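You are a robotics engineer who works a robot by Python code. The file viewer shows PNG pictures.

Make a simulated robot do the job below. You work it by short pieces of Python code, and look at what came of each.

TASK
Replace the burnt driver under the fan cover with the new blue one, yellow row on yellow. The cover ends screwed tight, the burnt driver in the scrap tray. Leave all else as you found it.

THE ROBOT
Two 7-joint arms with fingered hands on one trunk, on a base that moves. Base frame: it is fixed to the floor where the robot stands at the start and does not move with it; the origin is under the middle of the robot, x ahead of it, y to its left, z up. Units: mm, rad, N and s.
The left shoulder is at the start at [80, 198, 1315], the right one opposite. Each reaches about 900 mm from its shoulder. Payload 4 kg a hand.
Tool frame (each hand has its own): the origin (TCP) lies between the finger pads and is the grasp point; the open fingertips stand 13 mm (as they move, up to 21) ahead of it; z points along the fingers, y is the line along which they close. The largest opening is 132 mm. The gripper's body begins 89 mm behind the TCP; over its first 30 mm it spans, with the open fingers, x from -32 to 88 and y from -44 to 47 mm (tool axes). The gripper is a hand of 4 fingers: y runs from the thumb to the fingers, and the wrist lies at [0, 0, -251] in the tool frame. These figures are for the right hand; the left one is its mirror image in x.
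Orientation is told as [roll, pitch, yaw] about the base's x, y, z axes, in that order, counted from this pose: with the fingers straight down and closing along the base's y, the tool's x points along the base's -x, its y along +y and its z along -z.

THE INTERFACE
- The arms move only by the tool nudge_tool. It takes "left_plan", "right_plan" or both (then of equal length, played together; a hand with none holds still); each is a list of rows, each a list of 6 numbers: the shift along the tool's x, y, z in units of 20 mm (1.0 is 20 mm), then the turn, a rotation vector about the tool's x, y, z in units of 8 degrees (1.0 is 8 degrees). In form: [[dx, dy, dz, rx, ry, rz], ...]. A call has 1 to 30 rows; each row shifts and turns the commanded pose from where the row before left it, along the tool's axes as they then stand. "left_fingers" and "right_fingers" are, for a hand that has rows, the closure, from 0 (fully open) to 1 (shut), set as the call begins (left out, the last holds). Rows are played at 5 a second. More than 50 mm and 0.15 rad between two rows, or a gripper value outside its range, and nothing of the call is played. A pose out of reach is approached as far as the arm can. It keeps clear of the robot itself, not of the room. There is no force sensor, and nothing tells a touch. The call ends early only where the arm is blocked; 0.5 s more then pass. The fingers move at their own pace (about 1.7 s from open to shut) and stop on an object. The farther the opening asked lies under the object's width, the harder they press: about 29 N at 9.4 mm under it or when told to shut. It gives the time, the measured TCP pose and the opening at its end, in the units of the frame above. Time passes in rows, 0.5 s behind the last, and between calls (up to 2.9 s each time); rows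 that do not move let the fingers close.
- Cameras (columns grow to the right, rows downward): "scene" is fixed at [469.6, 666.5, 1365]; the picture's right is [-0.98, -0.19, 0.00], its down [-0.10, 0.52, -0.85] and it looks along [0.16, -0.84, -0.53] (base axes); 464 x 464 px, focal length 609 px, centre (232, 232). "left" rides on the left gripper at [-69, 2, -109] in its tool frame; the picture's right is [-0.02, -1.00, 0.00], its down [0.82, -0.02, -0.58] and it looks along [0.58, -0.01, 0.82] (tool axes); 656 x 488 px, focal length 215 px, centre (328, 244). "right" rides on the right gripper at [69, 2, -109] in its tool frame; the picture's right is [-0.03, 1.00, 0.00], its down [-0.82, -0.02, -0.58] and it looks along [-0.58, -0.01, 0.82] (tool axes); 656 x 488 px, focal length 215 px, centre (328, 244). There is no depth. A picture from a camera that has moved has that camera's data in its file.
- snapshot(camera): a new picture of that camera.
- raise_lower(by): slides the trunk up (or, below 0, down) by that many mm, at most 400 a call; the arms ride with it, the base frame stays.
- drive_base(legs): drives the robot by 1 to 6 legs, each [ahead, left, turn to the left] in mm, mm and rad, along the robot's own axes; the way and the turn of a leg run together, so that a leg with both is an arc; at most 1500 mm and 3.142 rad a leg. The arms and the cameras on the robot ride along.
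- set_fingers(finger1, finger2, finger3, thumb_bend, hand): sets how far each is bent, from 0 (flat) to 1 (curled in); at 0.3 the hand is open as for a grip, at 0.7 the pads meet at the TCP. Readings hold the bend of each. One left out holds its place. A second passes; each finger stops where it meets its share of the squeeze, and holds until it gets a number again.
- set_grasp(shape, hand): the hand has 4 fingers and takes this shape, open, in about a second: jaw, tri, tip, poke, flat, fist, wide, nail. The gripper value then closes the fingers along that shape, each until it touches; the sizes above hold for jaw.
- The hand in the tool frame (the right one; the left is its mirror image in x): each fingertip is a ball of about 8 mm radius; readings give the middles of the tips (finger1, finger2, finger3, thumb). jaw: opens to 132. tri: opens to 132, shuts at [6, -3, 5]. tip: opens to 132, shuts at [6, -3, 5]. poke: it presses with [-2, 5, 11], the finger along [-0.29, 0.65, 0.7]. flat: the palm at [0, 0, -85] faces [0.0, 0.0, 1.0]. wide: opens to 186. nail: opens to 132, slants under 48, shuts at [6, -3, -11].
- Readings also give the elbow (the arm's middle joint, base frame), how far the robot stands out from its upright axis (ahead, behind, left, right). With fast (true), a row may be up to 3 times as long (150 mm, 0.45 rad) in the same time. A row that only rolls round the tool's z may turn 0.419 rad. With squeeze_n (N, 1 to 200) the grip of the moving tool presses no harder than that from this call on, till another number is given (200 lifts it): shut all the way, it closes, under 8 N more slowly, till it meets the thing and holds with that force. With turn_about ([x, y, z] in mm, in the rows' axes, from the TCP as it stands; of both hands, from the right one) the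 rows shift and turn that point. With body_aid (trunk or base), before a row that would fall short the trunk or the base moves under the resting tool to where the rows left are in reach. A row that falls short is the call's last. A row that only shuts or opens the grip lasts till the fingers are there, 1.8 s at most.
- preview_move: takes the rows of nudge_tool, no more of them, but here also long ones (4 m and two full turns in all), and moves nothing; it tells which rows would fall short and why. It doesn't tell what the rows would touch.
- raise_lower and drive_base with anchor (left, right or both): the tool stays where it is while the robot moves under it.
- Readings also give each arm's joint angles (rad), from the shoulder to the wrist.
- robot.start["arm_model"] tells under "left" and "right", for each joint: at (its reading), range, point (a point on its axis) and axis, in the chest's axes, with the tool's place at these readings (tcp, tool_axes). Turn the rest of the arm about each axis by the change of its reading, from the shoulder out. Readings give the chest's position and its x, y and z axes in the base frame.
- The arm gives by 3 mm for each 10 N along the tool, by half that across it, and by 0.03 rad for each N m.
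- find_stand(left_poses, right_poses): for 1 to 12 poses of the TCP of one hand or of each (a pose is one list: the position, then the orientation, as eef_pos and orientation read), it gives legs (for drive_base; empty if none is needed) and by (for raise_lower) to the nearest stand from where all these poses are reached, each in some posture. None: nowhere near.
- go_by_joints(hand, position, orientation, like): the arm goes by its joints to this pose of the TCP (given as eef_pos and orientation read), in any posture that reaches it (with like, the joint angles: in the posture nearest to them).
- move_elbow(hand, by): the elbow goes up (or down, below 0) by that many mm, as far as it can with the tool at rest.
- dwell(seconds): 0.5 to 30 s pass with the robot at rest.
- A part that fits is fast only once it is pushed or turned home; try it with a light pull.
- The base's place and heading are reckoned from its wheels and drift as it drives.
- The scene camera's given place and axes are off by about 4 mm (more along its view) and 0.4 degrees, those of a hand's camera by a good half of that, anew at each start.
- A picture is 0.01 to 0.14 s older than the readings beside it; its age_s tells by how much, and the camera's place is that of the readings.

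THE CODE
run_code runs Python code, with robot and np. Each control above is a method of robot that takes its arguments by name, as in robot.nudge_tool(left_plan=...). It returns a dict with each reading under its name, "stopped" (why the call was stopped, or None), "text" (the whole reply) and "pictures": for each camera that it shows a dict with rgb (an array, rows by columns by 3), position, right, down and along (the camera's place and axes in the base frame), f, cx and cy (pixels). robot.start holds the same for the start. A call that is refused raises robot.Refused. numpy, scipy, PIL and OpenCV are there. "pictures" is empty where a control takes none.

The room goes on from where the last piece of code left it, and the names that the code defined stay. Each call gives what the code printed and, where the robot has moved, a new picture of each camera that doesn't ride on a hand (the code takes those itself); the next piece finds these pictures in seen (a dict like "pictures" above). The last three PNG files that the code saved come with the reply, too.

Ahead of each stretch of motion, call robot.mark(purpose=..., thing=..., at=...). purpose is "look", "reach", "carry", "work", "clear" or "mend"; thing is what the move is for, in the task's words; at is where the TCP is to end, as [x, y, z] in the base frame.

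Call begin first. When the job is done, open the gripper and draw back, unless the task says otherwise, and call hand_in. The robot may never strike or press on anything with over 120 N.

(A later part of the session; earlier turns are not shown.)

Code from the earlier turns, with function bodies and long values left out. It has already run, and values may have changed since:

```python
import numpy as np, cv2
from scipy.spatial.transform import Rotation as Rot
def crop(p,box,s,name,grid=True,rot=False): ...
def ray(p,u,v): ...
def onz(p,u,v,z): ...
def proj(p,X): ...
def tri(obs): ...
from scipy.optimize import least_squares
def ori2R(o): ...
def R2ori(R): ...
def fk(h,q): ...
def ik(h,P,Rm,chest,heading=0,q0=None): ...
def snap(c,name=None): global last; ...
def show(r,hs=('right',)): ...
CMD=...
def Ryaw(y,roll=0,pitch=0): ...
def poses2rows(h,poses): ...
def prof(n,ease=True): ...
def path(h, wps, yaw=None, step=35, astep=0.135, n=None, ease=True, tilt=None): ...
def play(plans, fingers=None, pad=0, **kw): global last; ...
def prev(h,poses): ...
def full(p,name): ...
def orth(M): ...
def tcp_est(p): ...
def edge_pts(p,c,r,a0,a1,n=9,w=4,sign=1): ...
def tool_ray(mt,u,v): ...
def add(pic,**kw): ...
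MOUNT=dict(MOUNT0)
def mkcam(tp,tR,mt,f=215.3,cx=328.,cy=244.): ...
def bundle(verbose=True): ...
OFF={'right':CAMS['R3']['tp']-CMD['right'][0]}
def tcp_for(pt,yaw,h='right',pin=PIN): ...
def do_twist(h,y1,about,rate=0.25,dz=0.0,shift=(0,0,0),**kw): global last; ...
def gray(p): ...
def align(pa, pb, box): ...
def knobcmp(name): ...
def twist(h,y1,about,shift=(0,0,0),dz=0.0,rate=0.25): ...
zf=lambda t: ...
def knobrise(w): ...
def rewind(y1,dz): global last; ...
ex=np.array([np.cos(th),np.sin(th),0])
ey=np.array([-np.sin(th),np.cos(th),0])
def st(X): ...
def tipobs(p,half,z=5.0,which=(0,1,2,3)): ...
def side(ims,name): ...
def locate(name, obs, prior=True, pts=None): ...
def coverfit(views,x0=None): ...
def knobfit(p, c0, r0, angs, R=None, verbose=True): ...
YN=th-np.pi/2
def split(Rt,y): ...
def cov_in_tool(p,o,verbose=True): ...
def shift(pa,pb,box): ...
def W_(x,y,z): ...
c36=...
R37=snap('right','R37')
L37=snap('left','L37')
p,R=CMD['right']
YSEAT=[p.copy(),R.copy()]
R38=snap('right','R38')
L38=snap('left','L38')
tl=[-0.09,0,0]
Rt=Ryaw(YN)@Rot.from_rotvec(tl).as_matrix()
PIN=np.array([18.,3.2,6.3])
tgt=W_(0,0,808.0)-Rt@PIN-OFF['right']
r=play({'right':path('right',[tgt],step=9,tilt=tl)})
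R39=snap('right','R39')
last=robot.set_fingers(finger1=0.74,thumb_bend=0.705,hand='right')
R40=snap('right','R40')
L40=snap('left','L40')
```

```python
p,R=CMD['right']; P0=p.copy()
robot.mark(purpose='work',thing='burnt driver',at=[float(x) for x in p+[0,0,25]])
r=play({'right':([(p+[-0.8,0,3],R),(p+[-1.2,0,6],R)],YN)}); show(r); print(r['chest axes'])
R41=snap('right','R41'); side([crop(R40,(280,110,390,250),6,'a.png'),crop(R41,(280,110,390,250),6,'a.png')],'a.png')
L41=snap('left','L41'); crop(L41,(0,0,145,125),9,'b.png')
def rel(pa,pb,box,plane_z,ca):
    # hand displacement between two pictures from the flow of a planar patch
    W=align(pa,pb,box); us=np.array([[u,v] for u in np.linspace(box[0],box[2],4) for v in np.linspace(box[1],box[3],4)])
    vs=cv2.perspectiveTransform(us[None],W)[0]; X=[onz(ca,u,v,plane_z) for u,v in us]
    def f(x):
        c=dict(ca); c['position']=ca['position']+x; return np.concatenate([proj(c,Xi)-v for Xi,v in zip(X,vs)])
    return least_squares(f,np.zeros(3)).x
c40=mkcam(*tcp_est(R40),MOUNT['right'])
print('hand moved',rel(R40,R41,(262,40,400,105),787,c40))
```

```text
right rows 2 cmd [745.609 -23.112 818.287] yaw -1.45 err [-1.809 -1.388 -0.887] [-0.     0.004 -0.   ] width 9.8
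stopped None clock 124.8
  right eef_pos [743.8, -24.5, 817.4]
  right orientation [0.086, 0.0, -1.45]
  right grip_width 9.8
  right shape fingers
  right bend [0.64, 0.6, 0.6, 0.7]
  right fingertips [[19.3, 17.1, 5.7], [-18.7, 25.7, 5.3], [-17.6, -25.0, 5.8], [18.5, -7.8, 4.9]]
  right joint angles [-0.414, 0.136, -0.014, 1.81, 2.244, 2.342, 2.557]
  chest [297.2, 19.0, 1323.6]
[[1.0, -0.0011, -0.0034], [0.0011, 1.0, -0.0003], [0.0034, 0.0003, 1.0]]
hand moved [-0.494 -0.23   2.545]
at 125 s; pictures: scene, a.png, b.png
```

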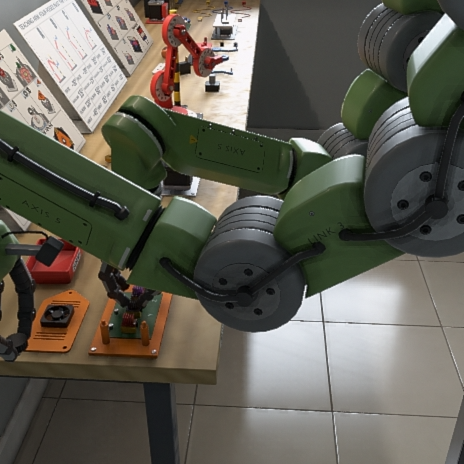

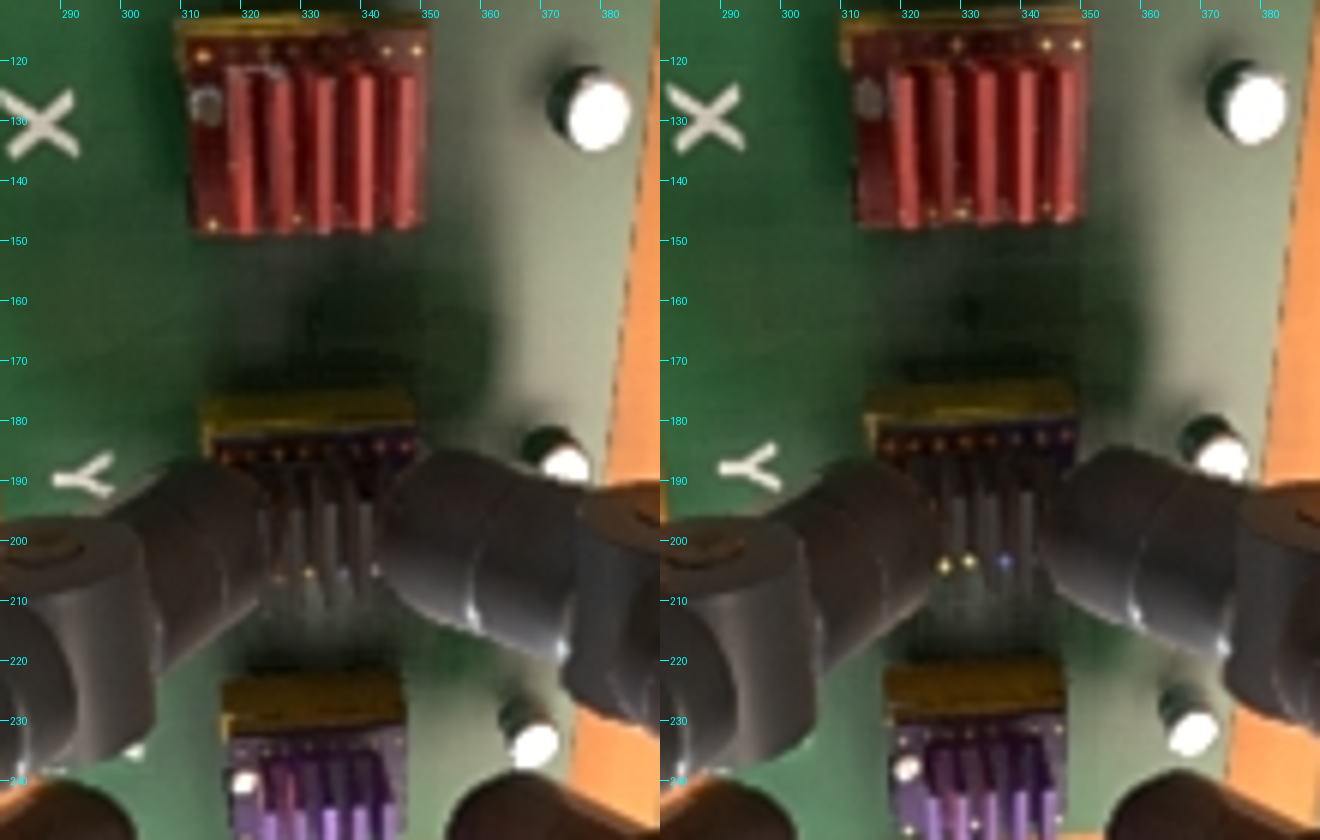

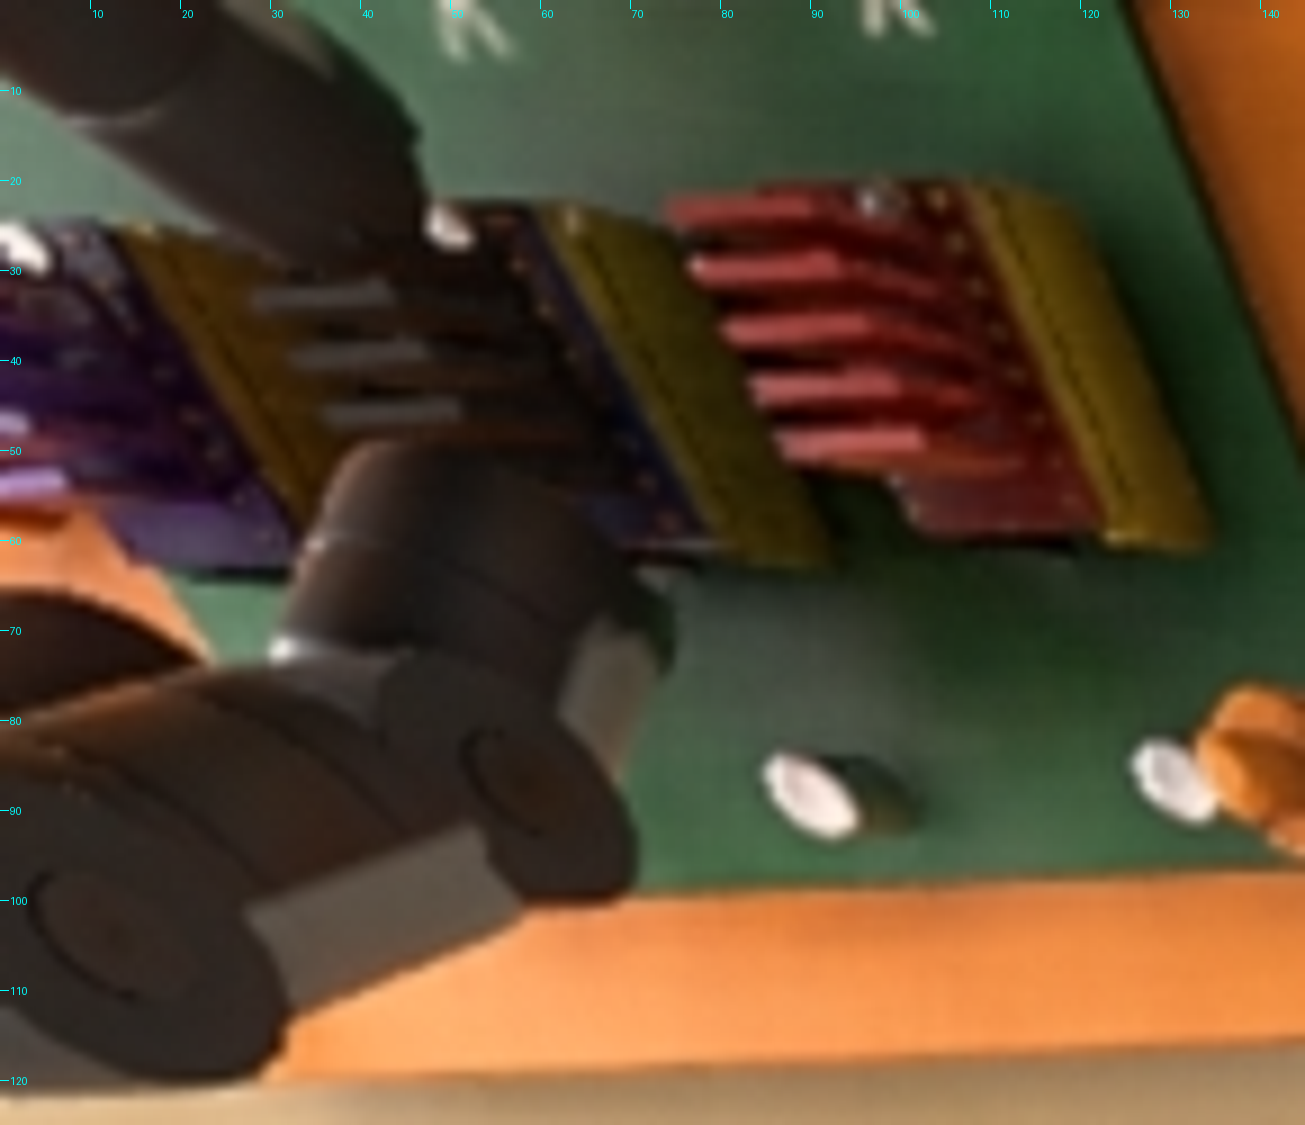

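```python
R42=snap('right','R42'); print('hand moved',rel(R40,R42,(262,40,400,105),787,c40))
print('39->40',rel(R39,R40,(262,40,400,105),787,c40))
L42=snap('left','L42'); crop(L42,(0,0,145,125),9,'b.png')
side([crop(R41,(280,110,390,250),6,'a.png'),crop(R42,(280,110,390,250),6,'a.png')],'a.png')
```

```text
hand moved [-0.496 -0.228  2.572]
39->40 [-1.749 -0.06   0.241]
at 125 s; pictures: b.png, a.png
```

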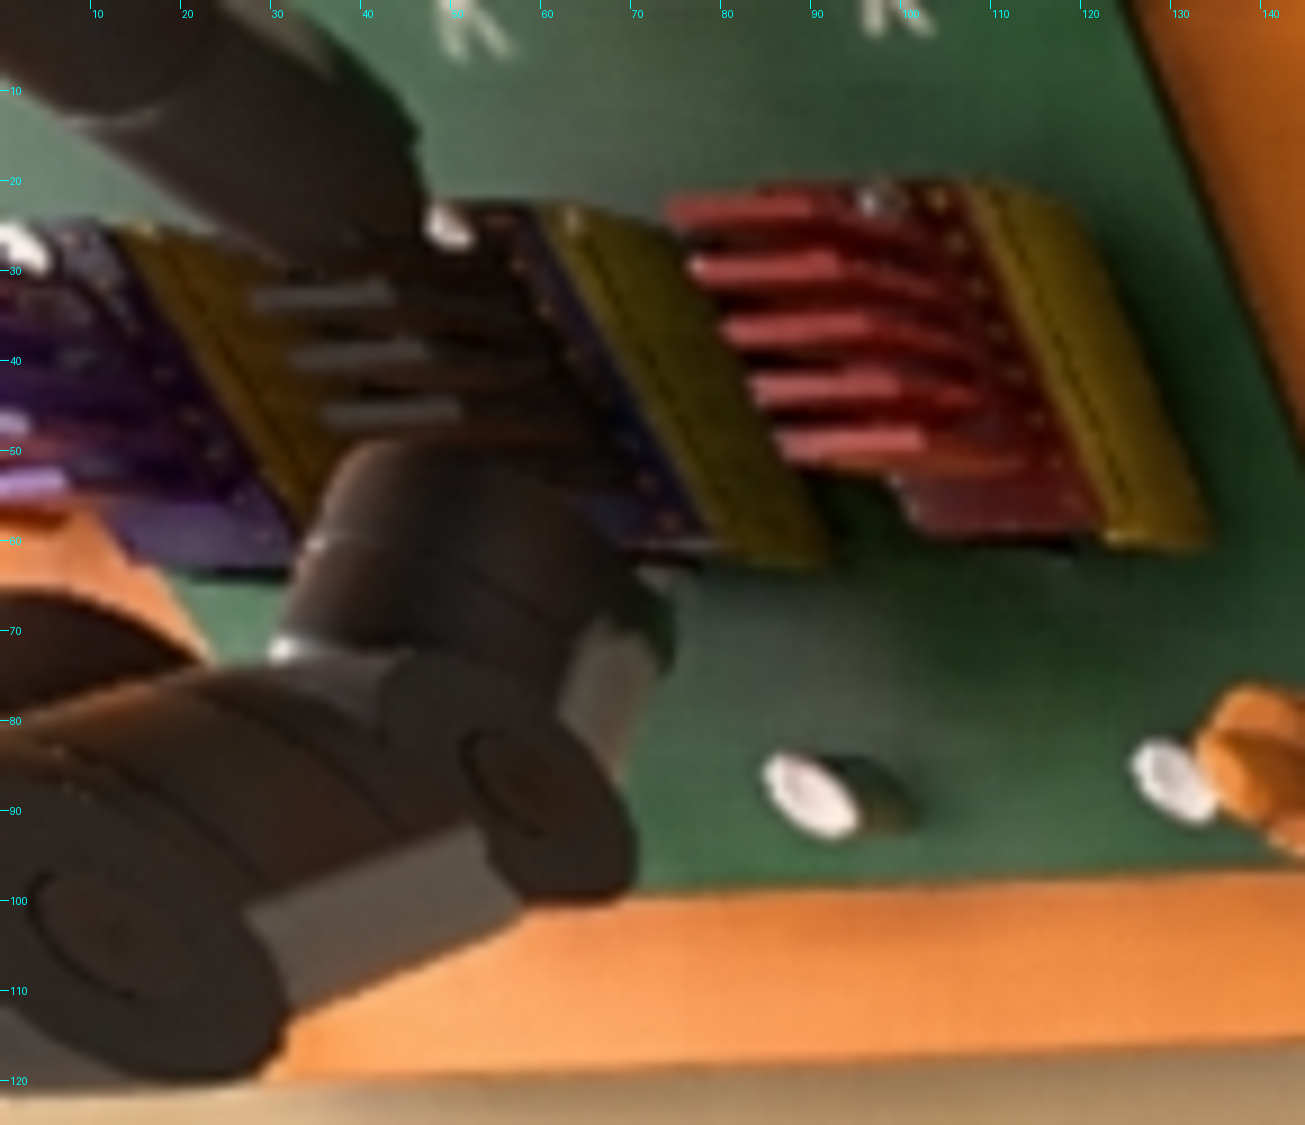

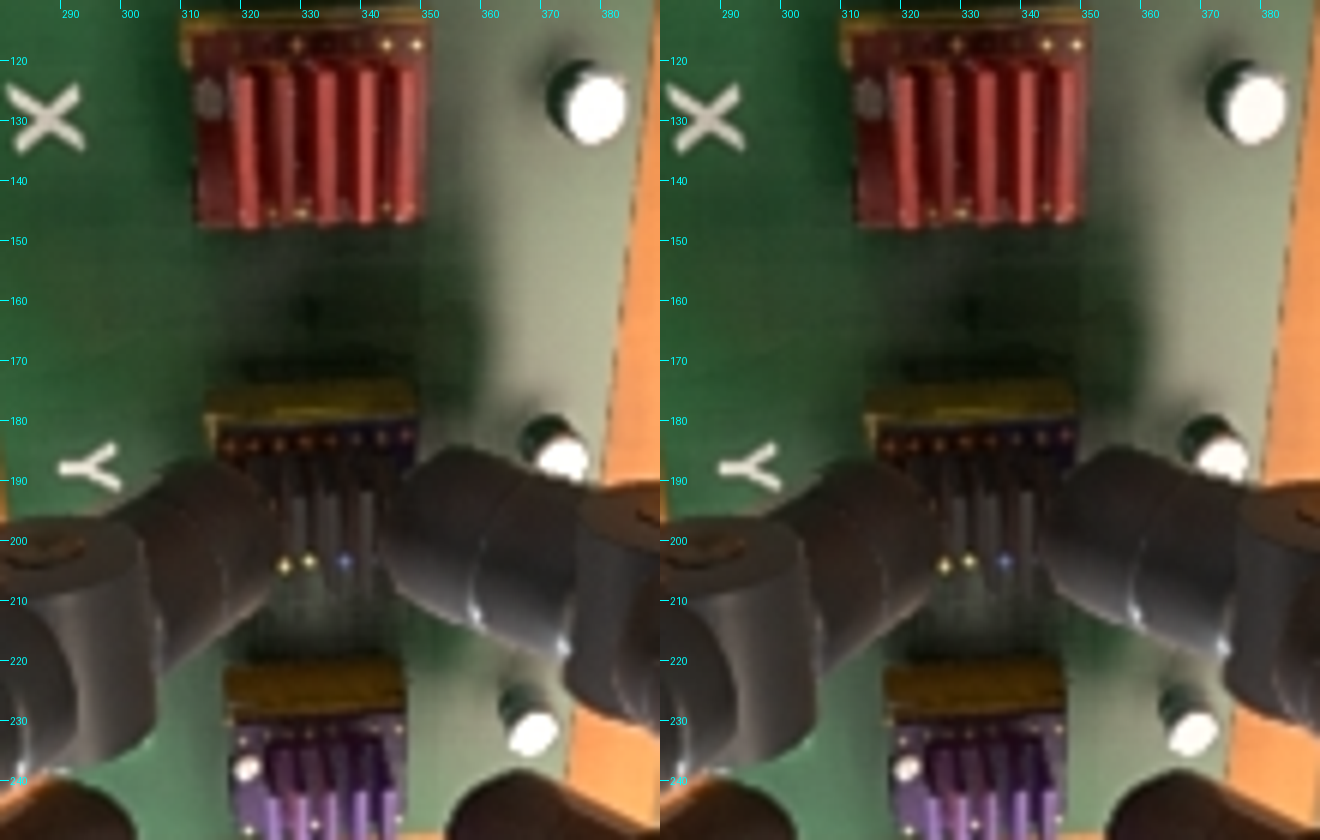

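```python
TL=[0,0.54,0]; RT=Ryaw(YN)@Rot.from_rotvec(TL).as_matrix()
PN=np.array([-18.,0,-11])
def tcpT(pt,pin=PN,Rm=None): return np.array(pt,float)-(RT if Rm is None else Rm)@pin-OFF['right']
look=tcpT(W_(0,-3,826)); print(look,CMD['right'][0], RT)
pl=path('right',[CMD['right'][0]+[0,4,10],look],tilt=TL,step=12,astep=0.1)
prev('right',pl[0])
for P,Q in pl[0]: print(st(P+Q@np.array([-18,0,5.])).round(1),st(P+Q@np.array([18,0,5.])).round(1))
ch=np.array(last['chest position'])
print(ik('right',tcpT(W_(0,0,806)),RT,ch,q0=last['right_joint angles']))
print(ik('right',[905,-105,820],RT,ch,q0=last['right_joint angles']))
```

```text
[746.179  13.171 824.12 ] [745.609 -23.112 818.287] [[-0.104  0.993 -0.062]
 [ 0.851  0.121  0.51 ]
 [ 0.514  0.    -0.858]]
right hand would fall short: row 7 (row 7: joint 5 at its end (1 is at the shoulder); short by 4.0 mm and 0.035 rad; another posture of the arm reaches the last pose; with body_aid the robot looks for a place from which the rows are in reach)
right fingertips at the last pose, as now bent (base frame): [[760.0, 33.0, 830.0], [772.0, 3.0, 813.0], [722.0, -3.0, 813.0], [735.0, 29.0, 831.0]]
[ -2.8 -33.3 817.6] [ -2.9   2.7 819.5]
[ -2.5 -29.8 820.9] [ -2.6   5.9 825.8]
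[ -1.9 -24.3 819.2] [ -2.1  10.8 827.5]
[ -1.1 -16.9 817.3] [ -1.3  17.2 828.9]
[ -0.1  -7.6 814.9] [ -0.2  25.2 829.6]
[  0.9   1.  812.3] [  0.9  32.6 829.5]
[  1.5   6.3 810.6] [  1.5  37.2 829.1]
(array([-0.194,  0.273, -0.212,  1.736,  2.862,  2.201,  2.536]), np.float64(12.77204652958112))
(array([ 0.071,  0.768, -0.212,  1.046,  2.862,  2.117,  2.255]), np.float64(20.830439256223464))
at 125 s; pictures: scene
```

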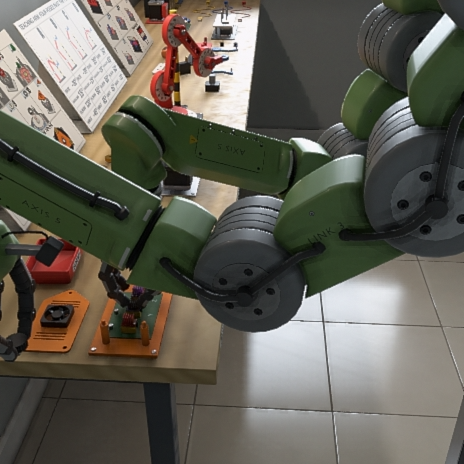

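```python
q0=last['right_joint angles']
for a in (0.54,0.48,-0.54):
    Rm=Ryaw(YN)@Rot.from_rotvec([0,a,0]).as_matrix(); pin=np.array([-18*np.sign(a),0,-11])
    for dz in (0,-50,-100,-150):
        q,e=ik('right',tcpT(W_(0,0,806),pin,Rm),Rm,ch+[0,0,dz],q0=q0)
        p_,R_,pts=fk('right',q)
        print(a,dz,q,round(e,1),'elbow',(pts[3]+ch+[0,0,dz]).round(),'wrist',(pts[5]+ch+[0,0,dz]).round())
for dz in (0,-50,-100,-150):
    q,e=ik('left',CMD['left'][0],CMD['left'][1],ch+[0,0,dz],q0=last['left_joint angles']); print('left',dz,q,round(e,1))
```

```text
0.54 0 [-0.194  0.273 -0.212  1.736  2.862  2.201  2.536] 12.8 elbow [ 466. -161.  997.] wrist [ 766. -102. 1030.]
0.54 -50 [-0.17   0.185 -0.035  1.772  2.836  2.341  2.501] 0.0 elbow [ 467. -163.  948.] wrist [ 761. -112. 1020.]
0.54 -100 [-0.17   0.193  0.038  1.842  2.671  2.598  2.394] 0.0 elbow [ 481. -160.  904.] wrist [ 761. -112. 1020.]
0.54 -150 [-0.17   0.059  0.424  1.697  2.466  2.862  2.227] 0.0 elbow [ 495. -158.  874.] wrist [ 761. -112. 1020.]
0.48 0 [-0.21   0.261 -0.211  1.745  2.862  2.159  2.571] 3.2 elbow [ 462. -160.  996.] wrist [ 761.  -96. 1028.]
0.48 -50 [-0.204  0.188 -0.027  1.779  2.757  2.366  2.504] 0.0 elbow [ 469. -159.  949.] wrist [ 760.  -99. 1026.]
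0.48 -100 [-0.204  0.193  0.059  1.839  2.572  2.641  2.37 ] 0.0 elbow [ 483. -156.  905.] wrist [ 760.  -99. 1026.]
0.48 -150 [-0.204 -0.     0.559  1.613  2.394  2.862  2.218] 0.0 elbow [ 494. -154.  883.] wrist [ 760.  -99. 1026.]
-0.54 0 [-0.664  0.383 -0.072  1.378  1.638  2.534  2.55 ] 0.0 elbow [ 493.  -87. 1019.] wrist [ 735.  103. 1020.]
-0.54 -50 [-0.664  0.177  0.392  1.227  1.406  2.78   2.284] 0.0 elbow [495. -86. 987.] wrist [ 735.  103. 1020.]
-0.54 -100 [-0.664 -0.024  0.938  0.897  1.36   2.826  2.234] 0.0 elbow [495. -85. 982.] wrist [ 735.  103. 1020.]
-0.54 -150 [-0.664 -0.11   1.311  0.616  1.337  2.848  2.209] 0.0 elbow [495. -85. 980.] wrist [ 735.  103. 1020.]
left 0 [-0.037  0.148  0.545  1.341  1.931  2.769  0.456] 0.0
left -50 [-0.037  0.014  0.979  1.067  1.845  2.862  0.369] 0.0
left -100 [-0.037 -0.051  1.342  0.769  1.845  2.862  0.369] 0.0
left -150 [-0.037 -0.027  1.612  0.474  1.845  2.862  0.369] 0.0
at 125 s; pictures: none, as the robot has not moved
```

```python
TL=[0,-0.54,0]; RT=Ryaw(YN)@Rot.from_rotvec(TL).as_matrix()
PN=np.array([18.,0,-11])
look=tcpT(W_(0,3,826)); print(look,CMD['right'][0])
pl=path('right',[CMD['right'][0]+[0,-2,10],look],tilt=TL,step=12,astep=0.1)
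n=len(pl[0]); plL=path('left',[CMD['left'][0]+[0,50,0]],n=n-1)
print(robot.preview_move(right_plan=poses2rows('right',pl[0]),left_plan=poses2rows('left',plL[0])+[[0.]*6])['text'])
prev('right',pl[0])
for P,Q in pl[0]: print(st(P+Q@np.array([-18,0,5.])).round(1),st(P+Q@np.array([18,0,5.])).round(1),st(P+Q@np.array([88,0,-109.])).round(1))
```

```text
[746.82    7.899 805.611] [745.609 -23.112 818.287]
every row is in reach
left fingertips at the last pose, as now bent (base frame): [[807.0, 229.0, 898.0], [842.0, 246.0, 907.0], [842.0, 257.0, 907.0], [805.0, 265.0, 900.0]]
right fingertips at the last pose, as now bent (base frame): [[761.0, 22.0, 793.0], [773.0, -8.0, 813.0], [723.0, -14.0, 812.0], [736.0, 19.0, 794.0]]
every row is in reach
right fingertips at the last pose, as now bent (base frame): [[761.0, 22.0, 793.0], [773.0, -8.0, 813.0], [723.0, -14.0, 812.0], [736.0, 19.0, 794.0]]
[ -3.2 -36.2 819.6] [ -3.1  -0.3 818. ] [-12.4  74.7 928.4]
[ -3.4 -37.2 825.4] [ -3.2  -1.4 821.2] [-10.9  81.4 926. ]
[ -3.2 -36.  826.7] [ -3.   -0.7 819.7] [ -9.1  90.3 917.5]
[ -2.7 -32.4 827.1] [ -2.5   2.3 817.2] [ -7.  100.8 907.5]
[ -1.8 -26.3 825.5] [ -1.6   7.4 812.9] [ -4.6 112.9 895. ]
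[ -0.5 -17.9 821.2] [ -0.4  14.6 805.9] [ -2.  126.5 879.3]
[  0.7  -9.5 815.2] [  0.8  22.  797.8] [  0.2 138.3 863.9]
[  1.5  -4.1 810.6] [  1.5  26.8 792.1] [  1.5 145.4 853.9]
at 125 s; pictures: scene
```

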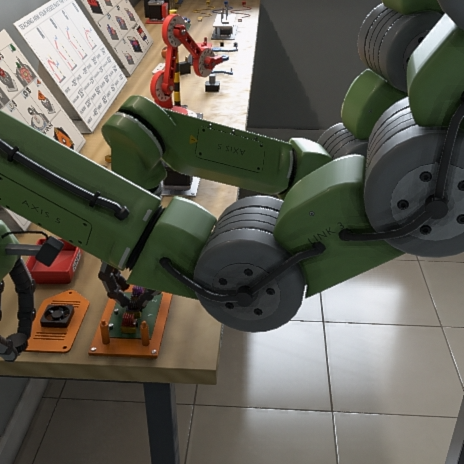

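```python
def tcpT(pt,pin,Rm): return np.array(pt,float)-Rm@np.array(pin,float)-OFF['right']
look=tcpT(W_(0,3,826),PN,RT); print(look,CMD['right'][0])
pl=path('right',[CMD['right'][0]+[0,-1,7],look],tilt=TL,step=12,astep=0.09)
n=len(pl[0]); plL=path('left',[CMD['left'][0]+[0,45,0]],n=n-2)
print(robot.preview_move(right_plan=poses2rows('right',pl[0]),left_plan=poses2rows('left',plL[0])+[[0.]*6]*2)['text'])
for P,Q in pl[0]: print(st(P+Q@np.array([-18,0,5.])).round(1),st(P+Q@np.array([18,0,5.])).round(1),st(P+Q@np.array([88,0,-109.])).round(1))
robot.mark(purpose='mend',thing='burnt driver',at=[float(x) for x in look])
last=robot.set_grasp(shape='nail',hand='right'); show(last)
r=play({'right':pl,'left':plL},fingers={'right':0.76}); show(r)
R43=snap('right','R43'); full(R43,'right.png'); crop(R43,(240,130,420,290),7,'a.png')
L43=snap('left','L43'); full(L43,'left.png')
```

```text
[750.547 -22.752 824.12 ] [745.609 -23.112 818.287]
every row is in reach
left fingertips at the last pose, as now bent (base frame): [[807.0, 224.0, 898.0], [842.0, 241.0, 907.0], [842.0, 252.0, 907.0], [805.0, 260.0, 900.0]]
right fingertips at the last pose, as now bent (base frame): [[765.0, -9.0, 812.0], [776.0, -38.0, 831.0], [727.0, -44.0, 831.0], [740.0, -12.0, 812.0]]
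[ -3.1 -35.3 815.7] [ -3.    0.7 814.2] [-12.3  75.7 924.6]
[ -3.2 -35.9 819.4] [ -3.1  -0.1 815.2] [-10.8  82.7 920. ]
[ -3.3 -36.3 822.8] [ -3.1  -1.  815.8] [ -9.2  90.  913.6]
[ -3.4 -36.4 825.3] [ -3.2  -1.8 815.5] [ -7.7  96.8 905.8]
[ -3.1 -36.3 826.9] [ -2.9  -2.6 814.3] [ -5.9 103.  896.4]
[ -1.5 -35.9 828.2] [ -1.4  -3.3 812.9] [ -3.  108.5 886.3]
[  0.4 -35.4 828.9] [  0.5  -3.8 811.5] [ -0.1 112.5 877.6]
[  1.5 -35.  829.1] [  1.5  -4.1 810.6] [  1.5 114.5 872.4]
stopped None clock 125.7
  right eef_pos [745.0, -24.2, 820.9]
  right orientation [0.089, 0.002, -1.453]
  right grip_width 124.9
  right shape nail
  right bend [0.31, 0.3, 0.3, 0.32]
  right fingertips [[17.9, 72.1, 6.1], [-17.6, 73.6, 6.3], [-18.1, -72.9, 5.5], [18.4, -72.9, 6.5]]
  right joint angles [-0.412, 0.138, -0.01, 1.813, 2.243, 2.349, 2.55]
  chest [296.9, 18.9, 1323.3]
right rows 8 cmd [750.547 -22.752 824.12 ] yaw -1.45 err [-1.047  0.052  2.08 ] [ 0.     0.004 -0.002] width 32.0
left rows 8 cmd [825. 245. 905.] yaw 3.2 err [-1.4  1.  -0.2] [-0.001  0.004  0.004] width 20.9
stopped None clock 127.9
  right eef_pos [749.5, -22.7, 826.2]
  right orientation [-0.005, -0.539, -1.449]
  right grip_width 32.0
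  right shape nail
  right bend [0.68, 0.68, 0.68, 0.48]
  right fingertips [[18.8, 20.7, -11.7], [-17.7, 20.7, -12.1], [-17.4, -20.0, -12.9], [19.0, -26.7, -10.0]]
  right joint angles [-0.668, 0.394, -0.084, 1.464, 1.464, 2.723, 2.351]
  chest [296.6, 20.5, 1319.9]
at 128 s; pictures: scene, right.png, a.png, left.png
```

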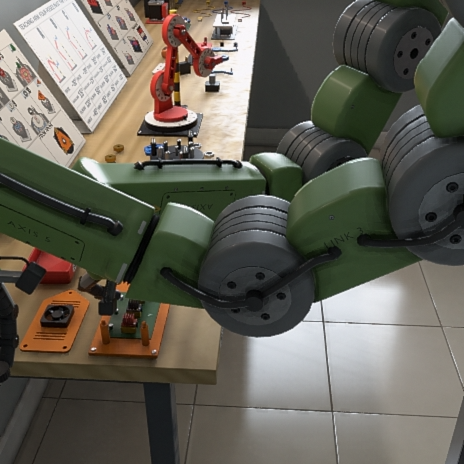

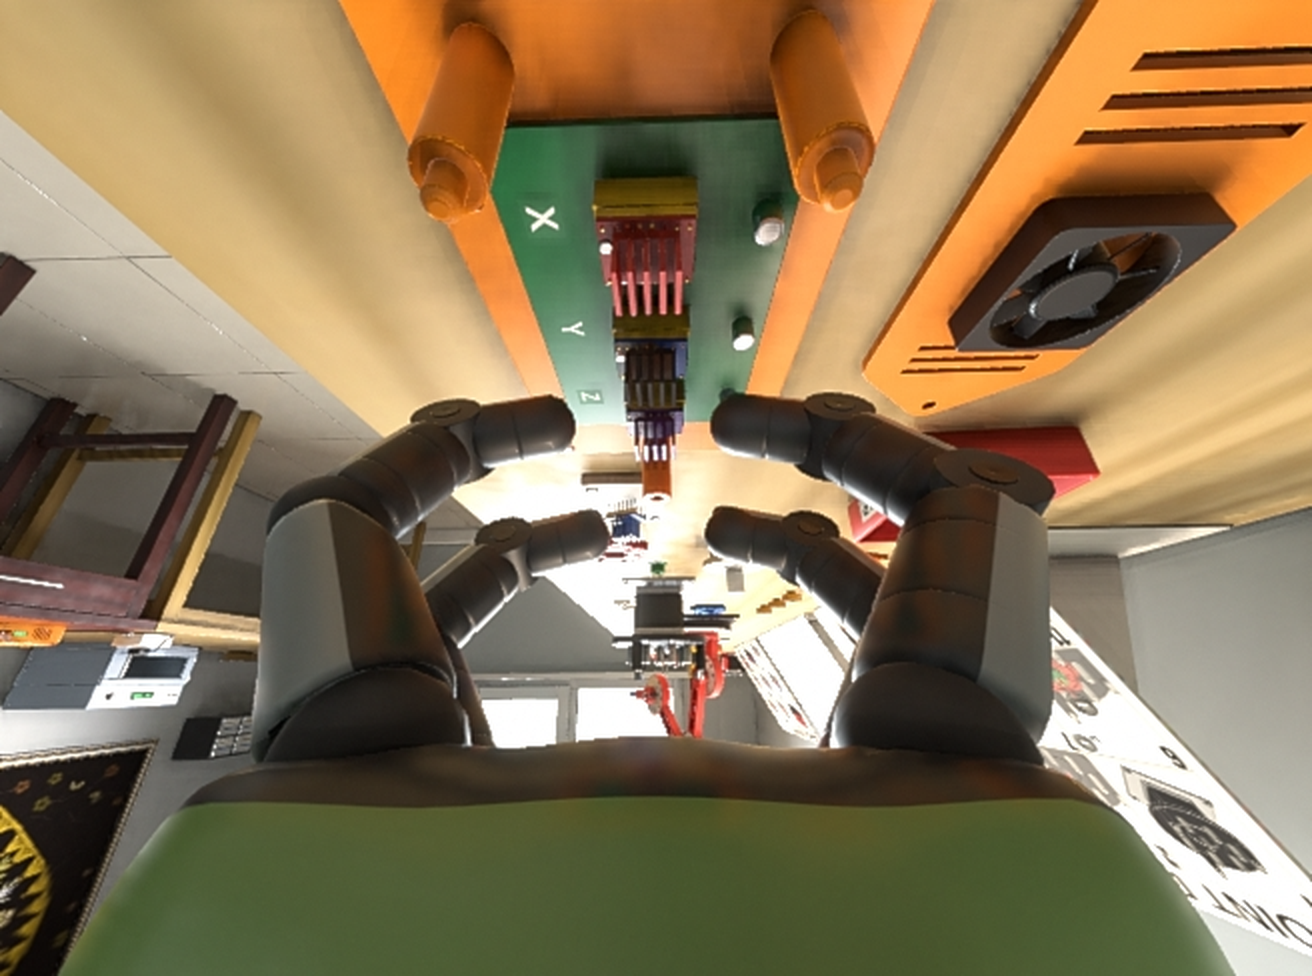

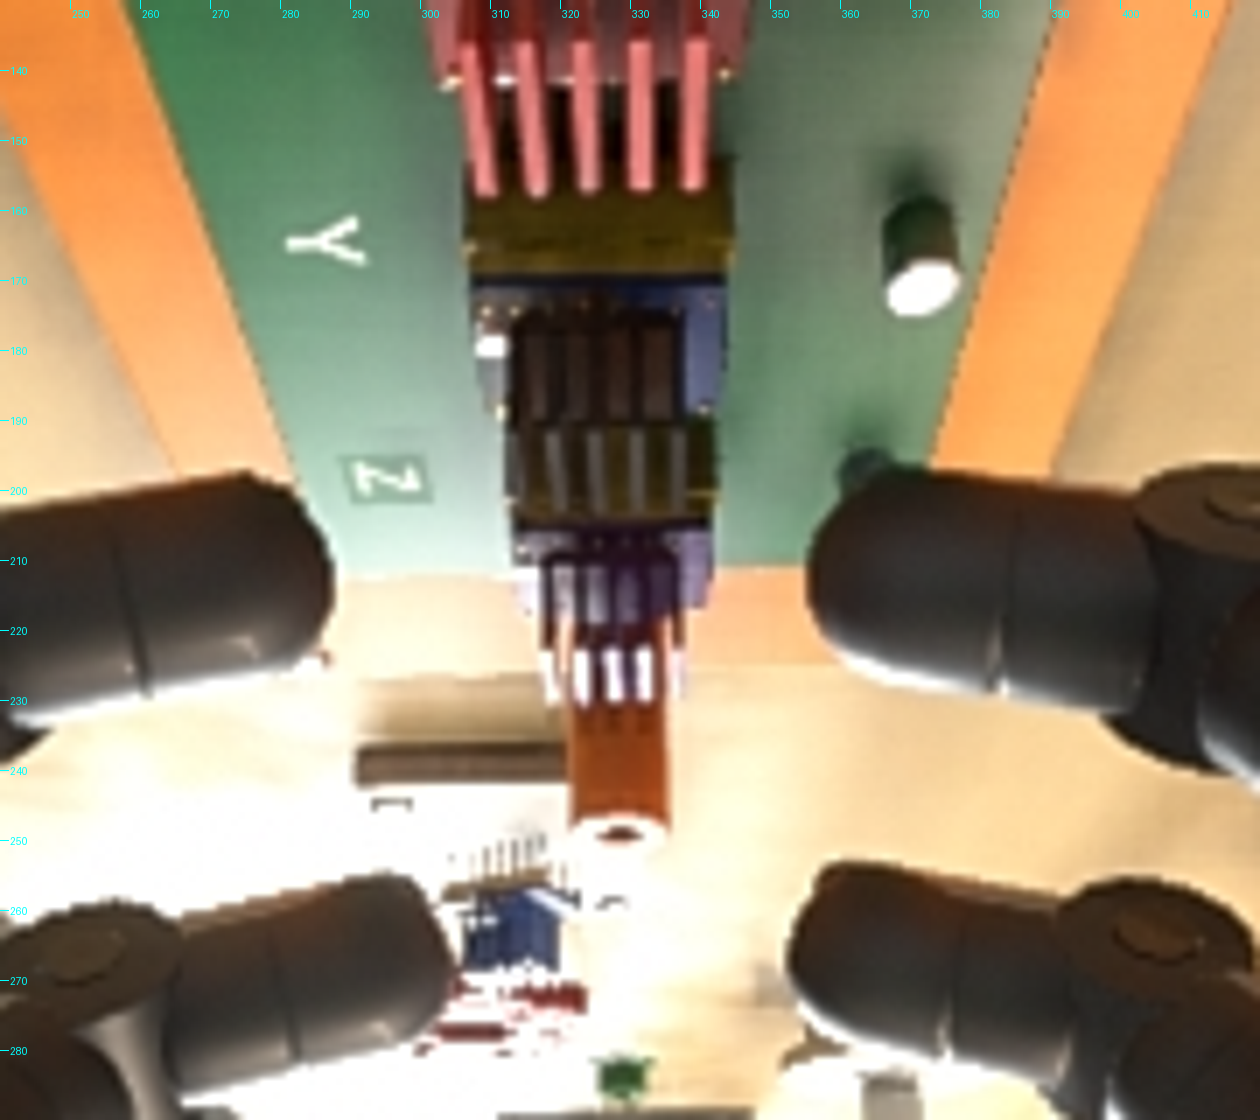

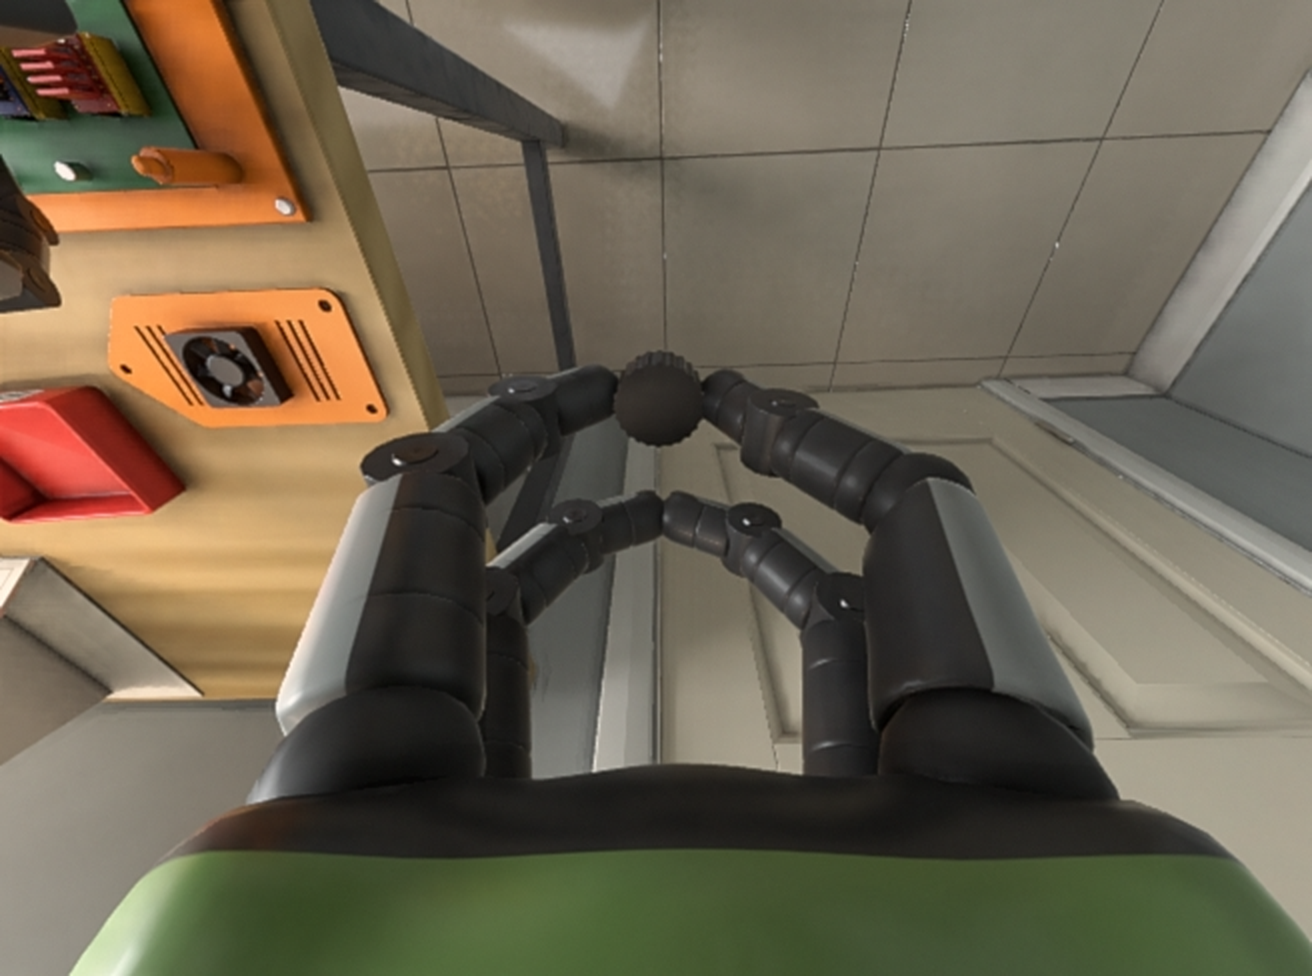

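```python
c43=locate('R43',dict(cY=(371.7,171),potY=(310,179.3),X1l=(307.2,136),X5l=(339.3,135.7),X1r=(309.7,158),X5r=(339,157.3),Y3l=(325.3,191),Y5l=(336.8,190.8)))
OFF['right']=c43['tp']-CMD['right'][0]; print(OFF['right'])
PN=np.array([18.6,-3.0,-10.9]); TL=[0,-0.55,0]; RT=Ryaw(YN)@Rot.from_rotvec(TL).as_matrix()
print('pinch now',st(c43['tp']+c43['tR']@PN))
tgt=tcpT(W_(0,3.8,804.8),PN,RT); print(tgt)
robot.mark(purpose='reach',thing='burnt driver',at=[float(x) for x in tgt])
pl=path('right',[tgt+[0,0,12],tgt],tilt=TL,step=8); prev('right',pl[0])
r=play({'right':pl}); show(r)
R44=snap('right','R44'); crop(R44,(250,130,410,290),8,'a.png')
L44=snap('left','L44'); crop(L44,(0,0,145,125),8,'b.png')
```

```text
R43 tp [749.692 -22.728 826.272] ori [-0.005 -0.538 -1.446] d [ 0.441  0.728  0.229 -0.272 -0.01   2.667] res [-0.2  0.2  0.5  0.1 -0.5  0.3 -0.1 -0.6 -0.3  0.  -0.2  0.4  0.5  0.2
  0.6 -0.4]
[-0.855  0.024  2.152]
pinch now [ -2.33    4.708 826.123]
[752.939 -23.377 803.077]
every row is in reach
right fingertips at the last pose, as now bent (base frame): [[769.0, 0.0, 806.0], [773.0, -31.0, 825.0], [733.0, -35.0, 824.0], [723.0, -7.0, 804.0]]
right rows 4 cmd [752.939 -23.377 803.077] yaw -1.45 err [-0.739  0.377  2.223] [ 0.002  0.003 -0.003] width 29.3
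stopped None clock 129.1
  right eef_pos [752.2, -23.0, 805.3]
  right orientation [-0.003, -0.548, -1.451]
  right grip_width 29.3
  right shape nail
  right bend [0.65, 0.65, 0.66, 0.49]
  right fingertips [[18.2, 22.6, -10.9], [-18.2, 22.2, -10.9], [-18.3, -23.3, -10.9], [17.8, -24.3, -10.3]]
  right joint angles [-0.67, 0.424, -0.129, 1.405, 1.604, 2.567, 2.522]
  chest [296.5, 20.3, 1319.9]
at 129 s; pictures: scene, a.png, b.png
```

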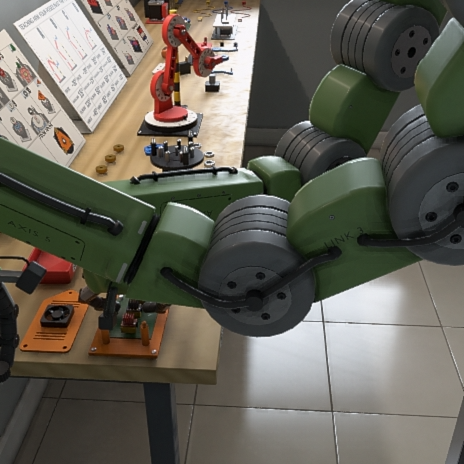

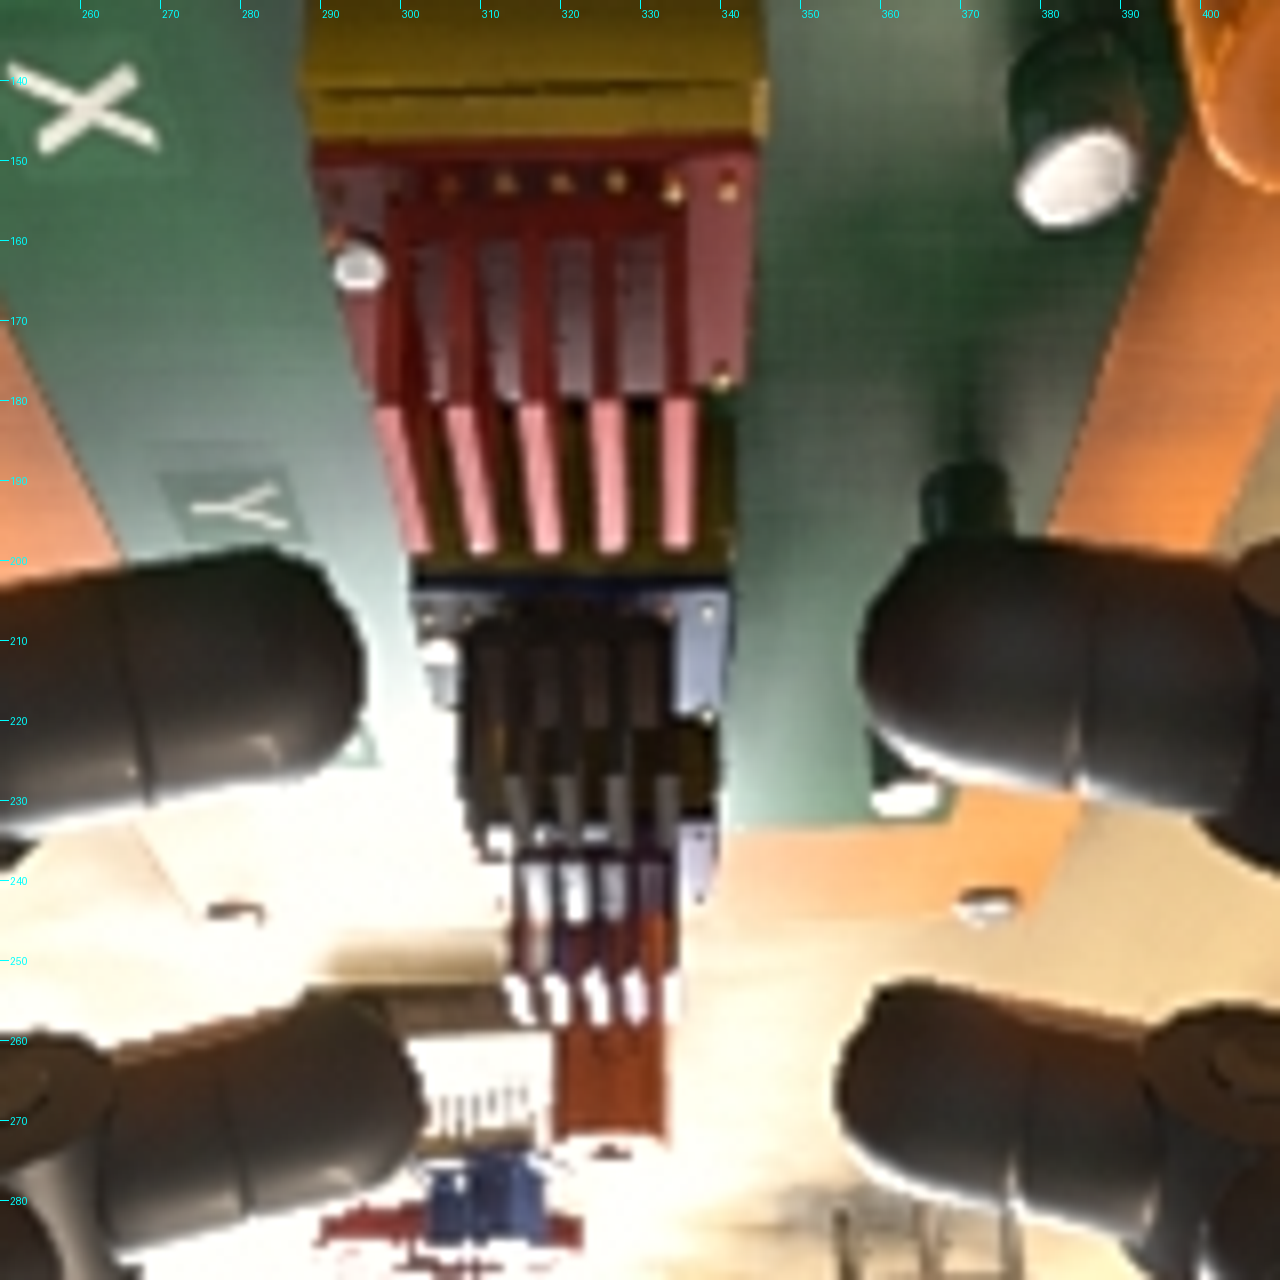

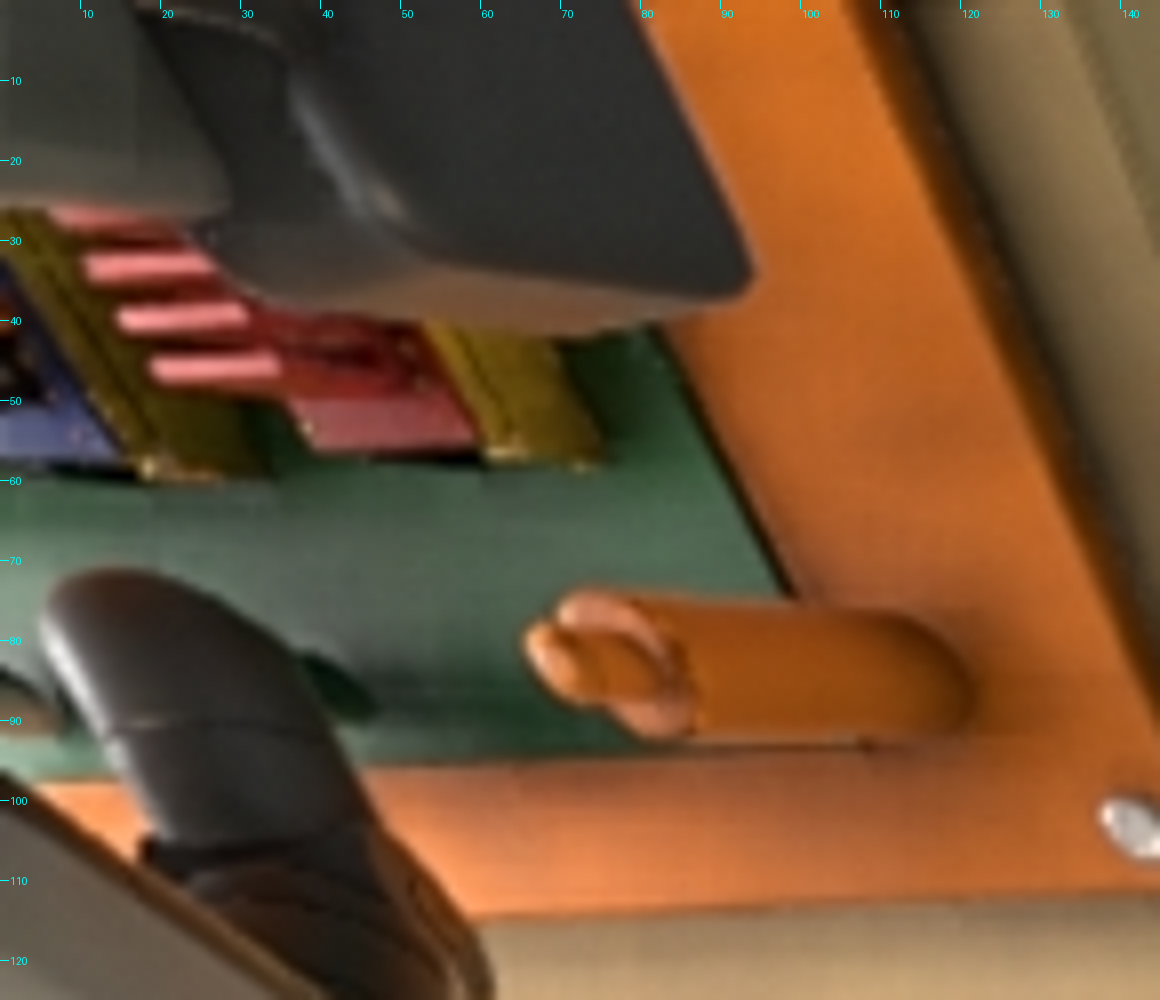

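```python
c44=locate('R44',dict(cX=(384.4,152.4),potX=(295,163.3),potY=(305,211.8),X1l=(298.8,181),X5l=(335,180),X1r=(302.5,199),X5r=(334.6,198.7),cZ=(363,230),bFR=(373.3,243.2)))
PN=np.array([18.0,-0.85,-10.6]); q=st(c44['tp']+c44['tR']@PN); print('pinch now',q)
p,R=CMD['right']; tgt=p-q[0]*ex+np.clip(3.8-q[1],-1.5,1.5)*ey+[0,0,np.clip(804.7-q[2],-1.5,1.5)]; print(tgt-p)
robot.mark(purpose='work',thing='burnt driver',at=[float(x) for x in tgt+[0,0,25]])
r=play({'right':([(tgt,R)]*4,YN)},fingers={'right':1.0}); show(r); print(r['chest axes'])
R45=snap('right','R45'); crop(R45,(250,130,410,290),8,'a.png')
L45=snap('left','L45'); crop(L45,(0,0,145,125),8,'b.png')
```

```text
R44 tp [751.798 -22.458 805.12 ] ori [-0.002 -0.547 -1.449] d [-0.412  0.931 -0.197  0.43   0.102  1.146] res [ 0.4  0.4 -0.4  0.7  0.5 -0.1 -0.2 -0.4 -0.3 -0.7  0.1  0.3  0.3  0.2
  0.1 -0.5 -0.2  0. ]
pinch now [  1.992   4.056 804.816]
[-1.947 -0.495 -0.116]
right rows 4 cmd [750.992 -23.872 802.961] yaw -1.45 err [-0.692  0.272  2.739] [ 0.004  0.003 -0.003] width 13.1
stopped None clock 130.4
  right eef_pos [750.3, -23.6, 805.7]
  right orientation [-0.003, -0.546, -1.451]
  right grip_width 13.1
  right shape nail
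  right bend [0.71, 0.74, 0.74, 0.52]
  right fingertips [[18.2, 16.4, -10.6], [-17.4, 9.1, -10.6], [-18.1, -9.0, -10.5], [18.7, -19.9, -10.6]]
  right joint angles [-0.67, 0.415, -0.127, 1.415, 1.597, 2.576, 2.513]
  chest [296.5, 20.3, 1319.9]
[[1.0, -0.0011, -0.0023], [0.0011, 1.0, -0.0008], [0.0023, 0.0008, 1.0]]
at 131 s; pictures: scene, a.png, b.png
```

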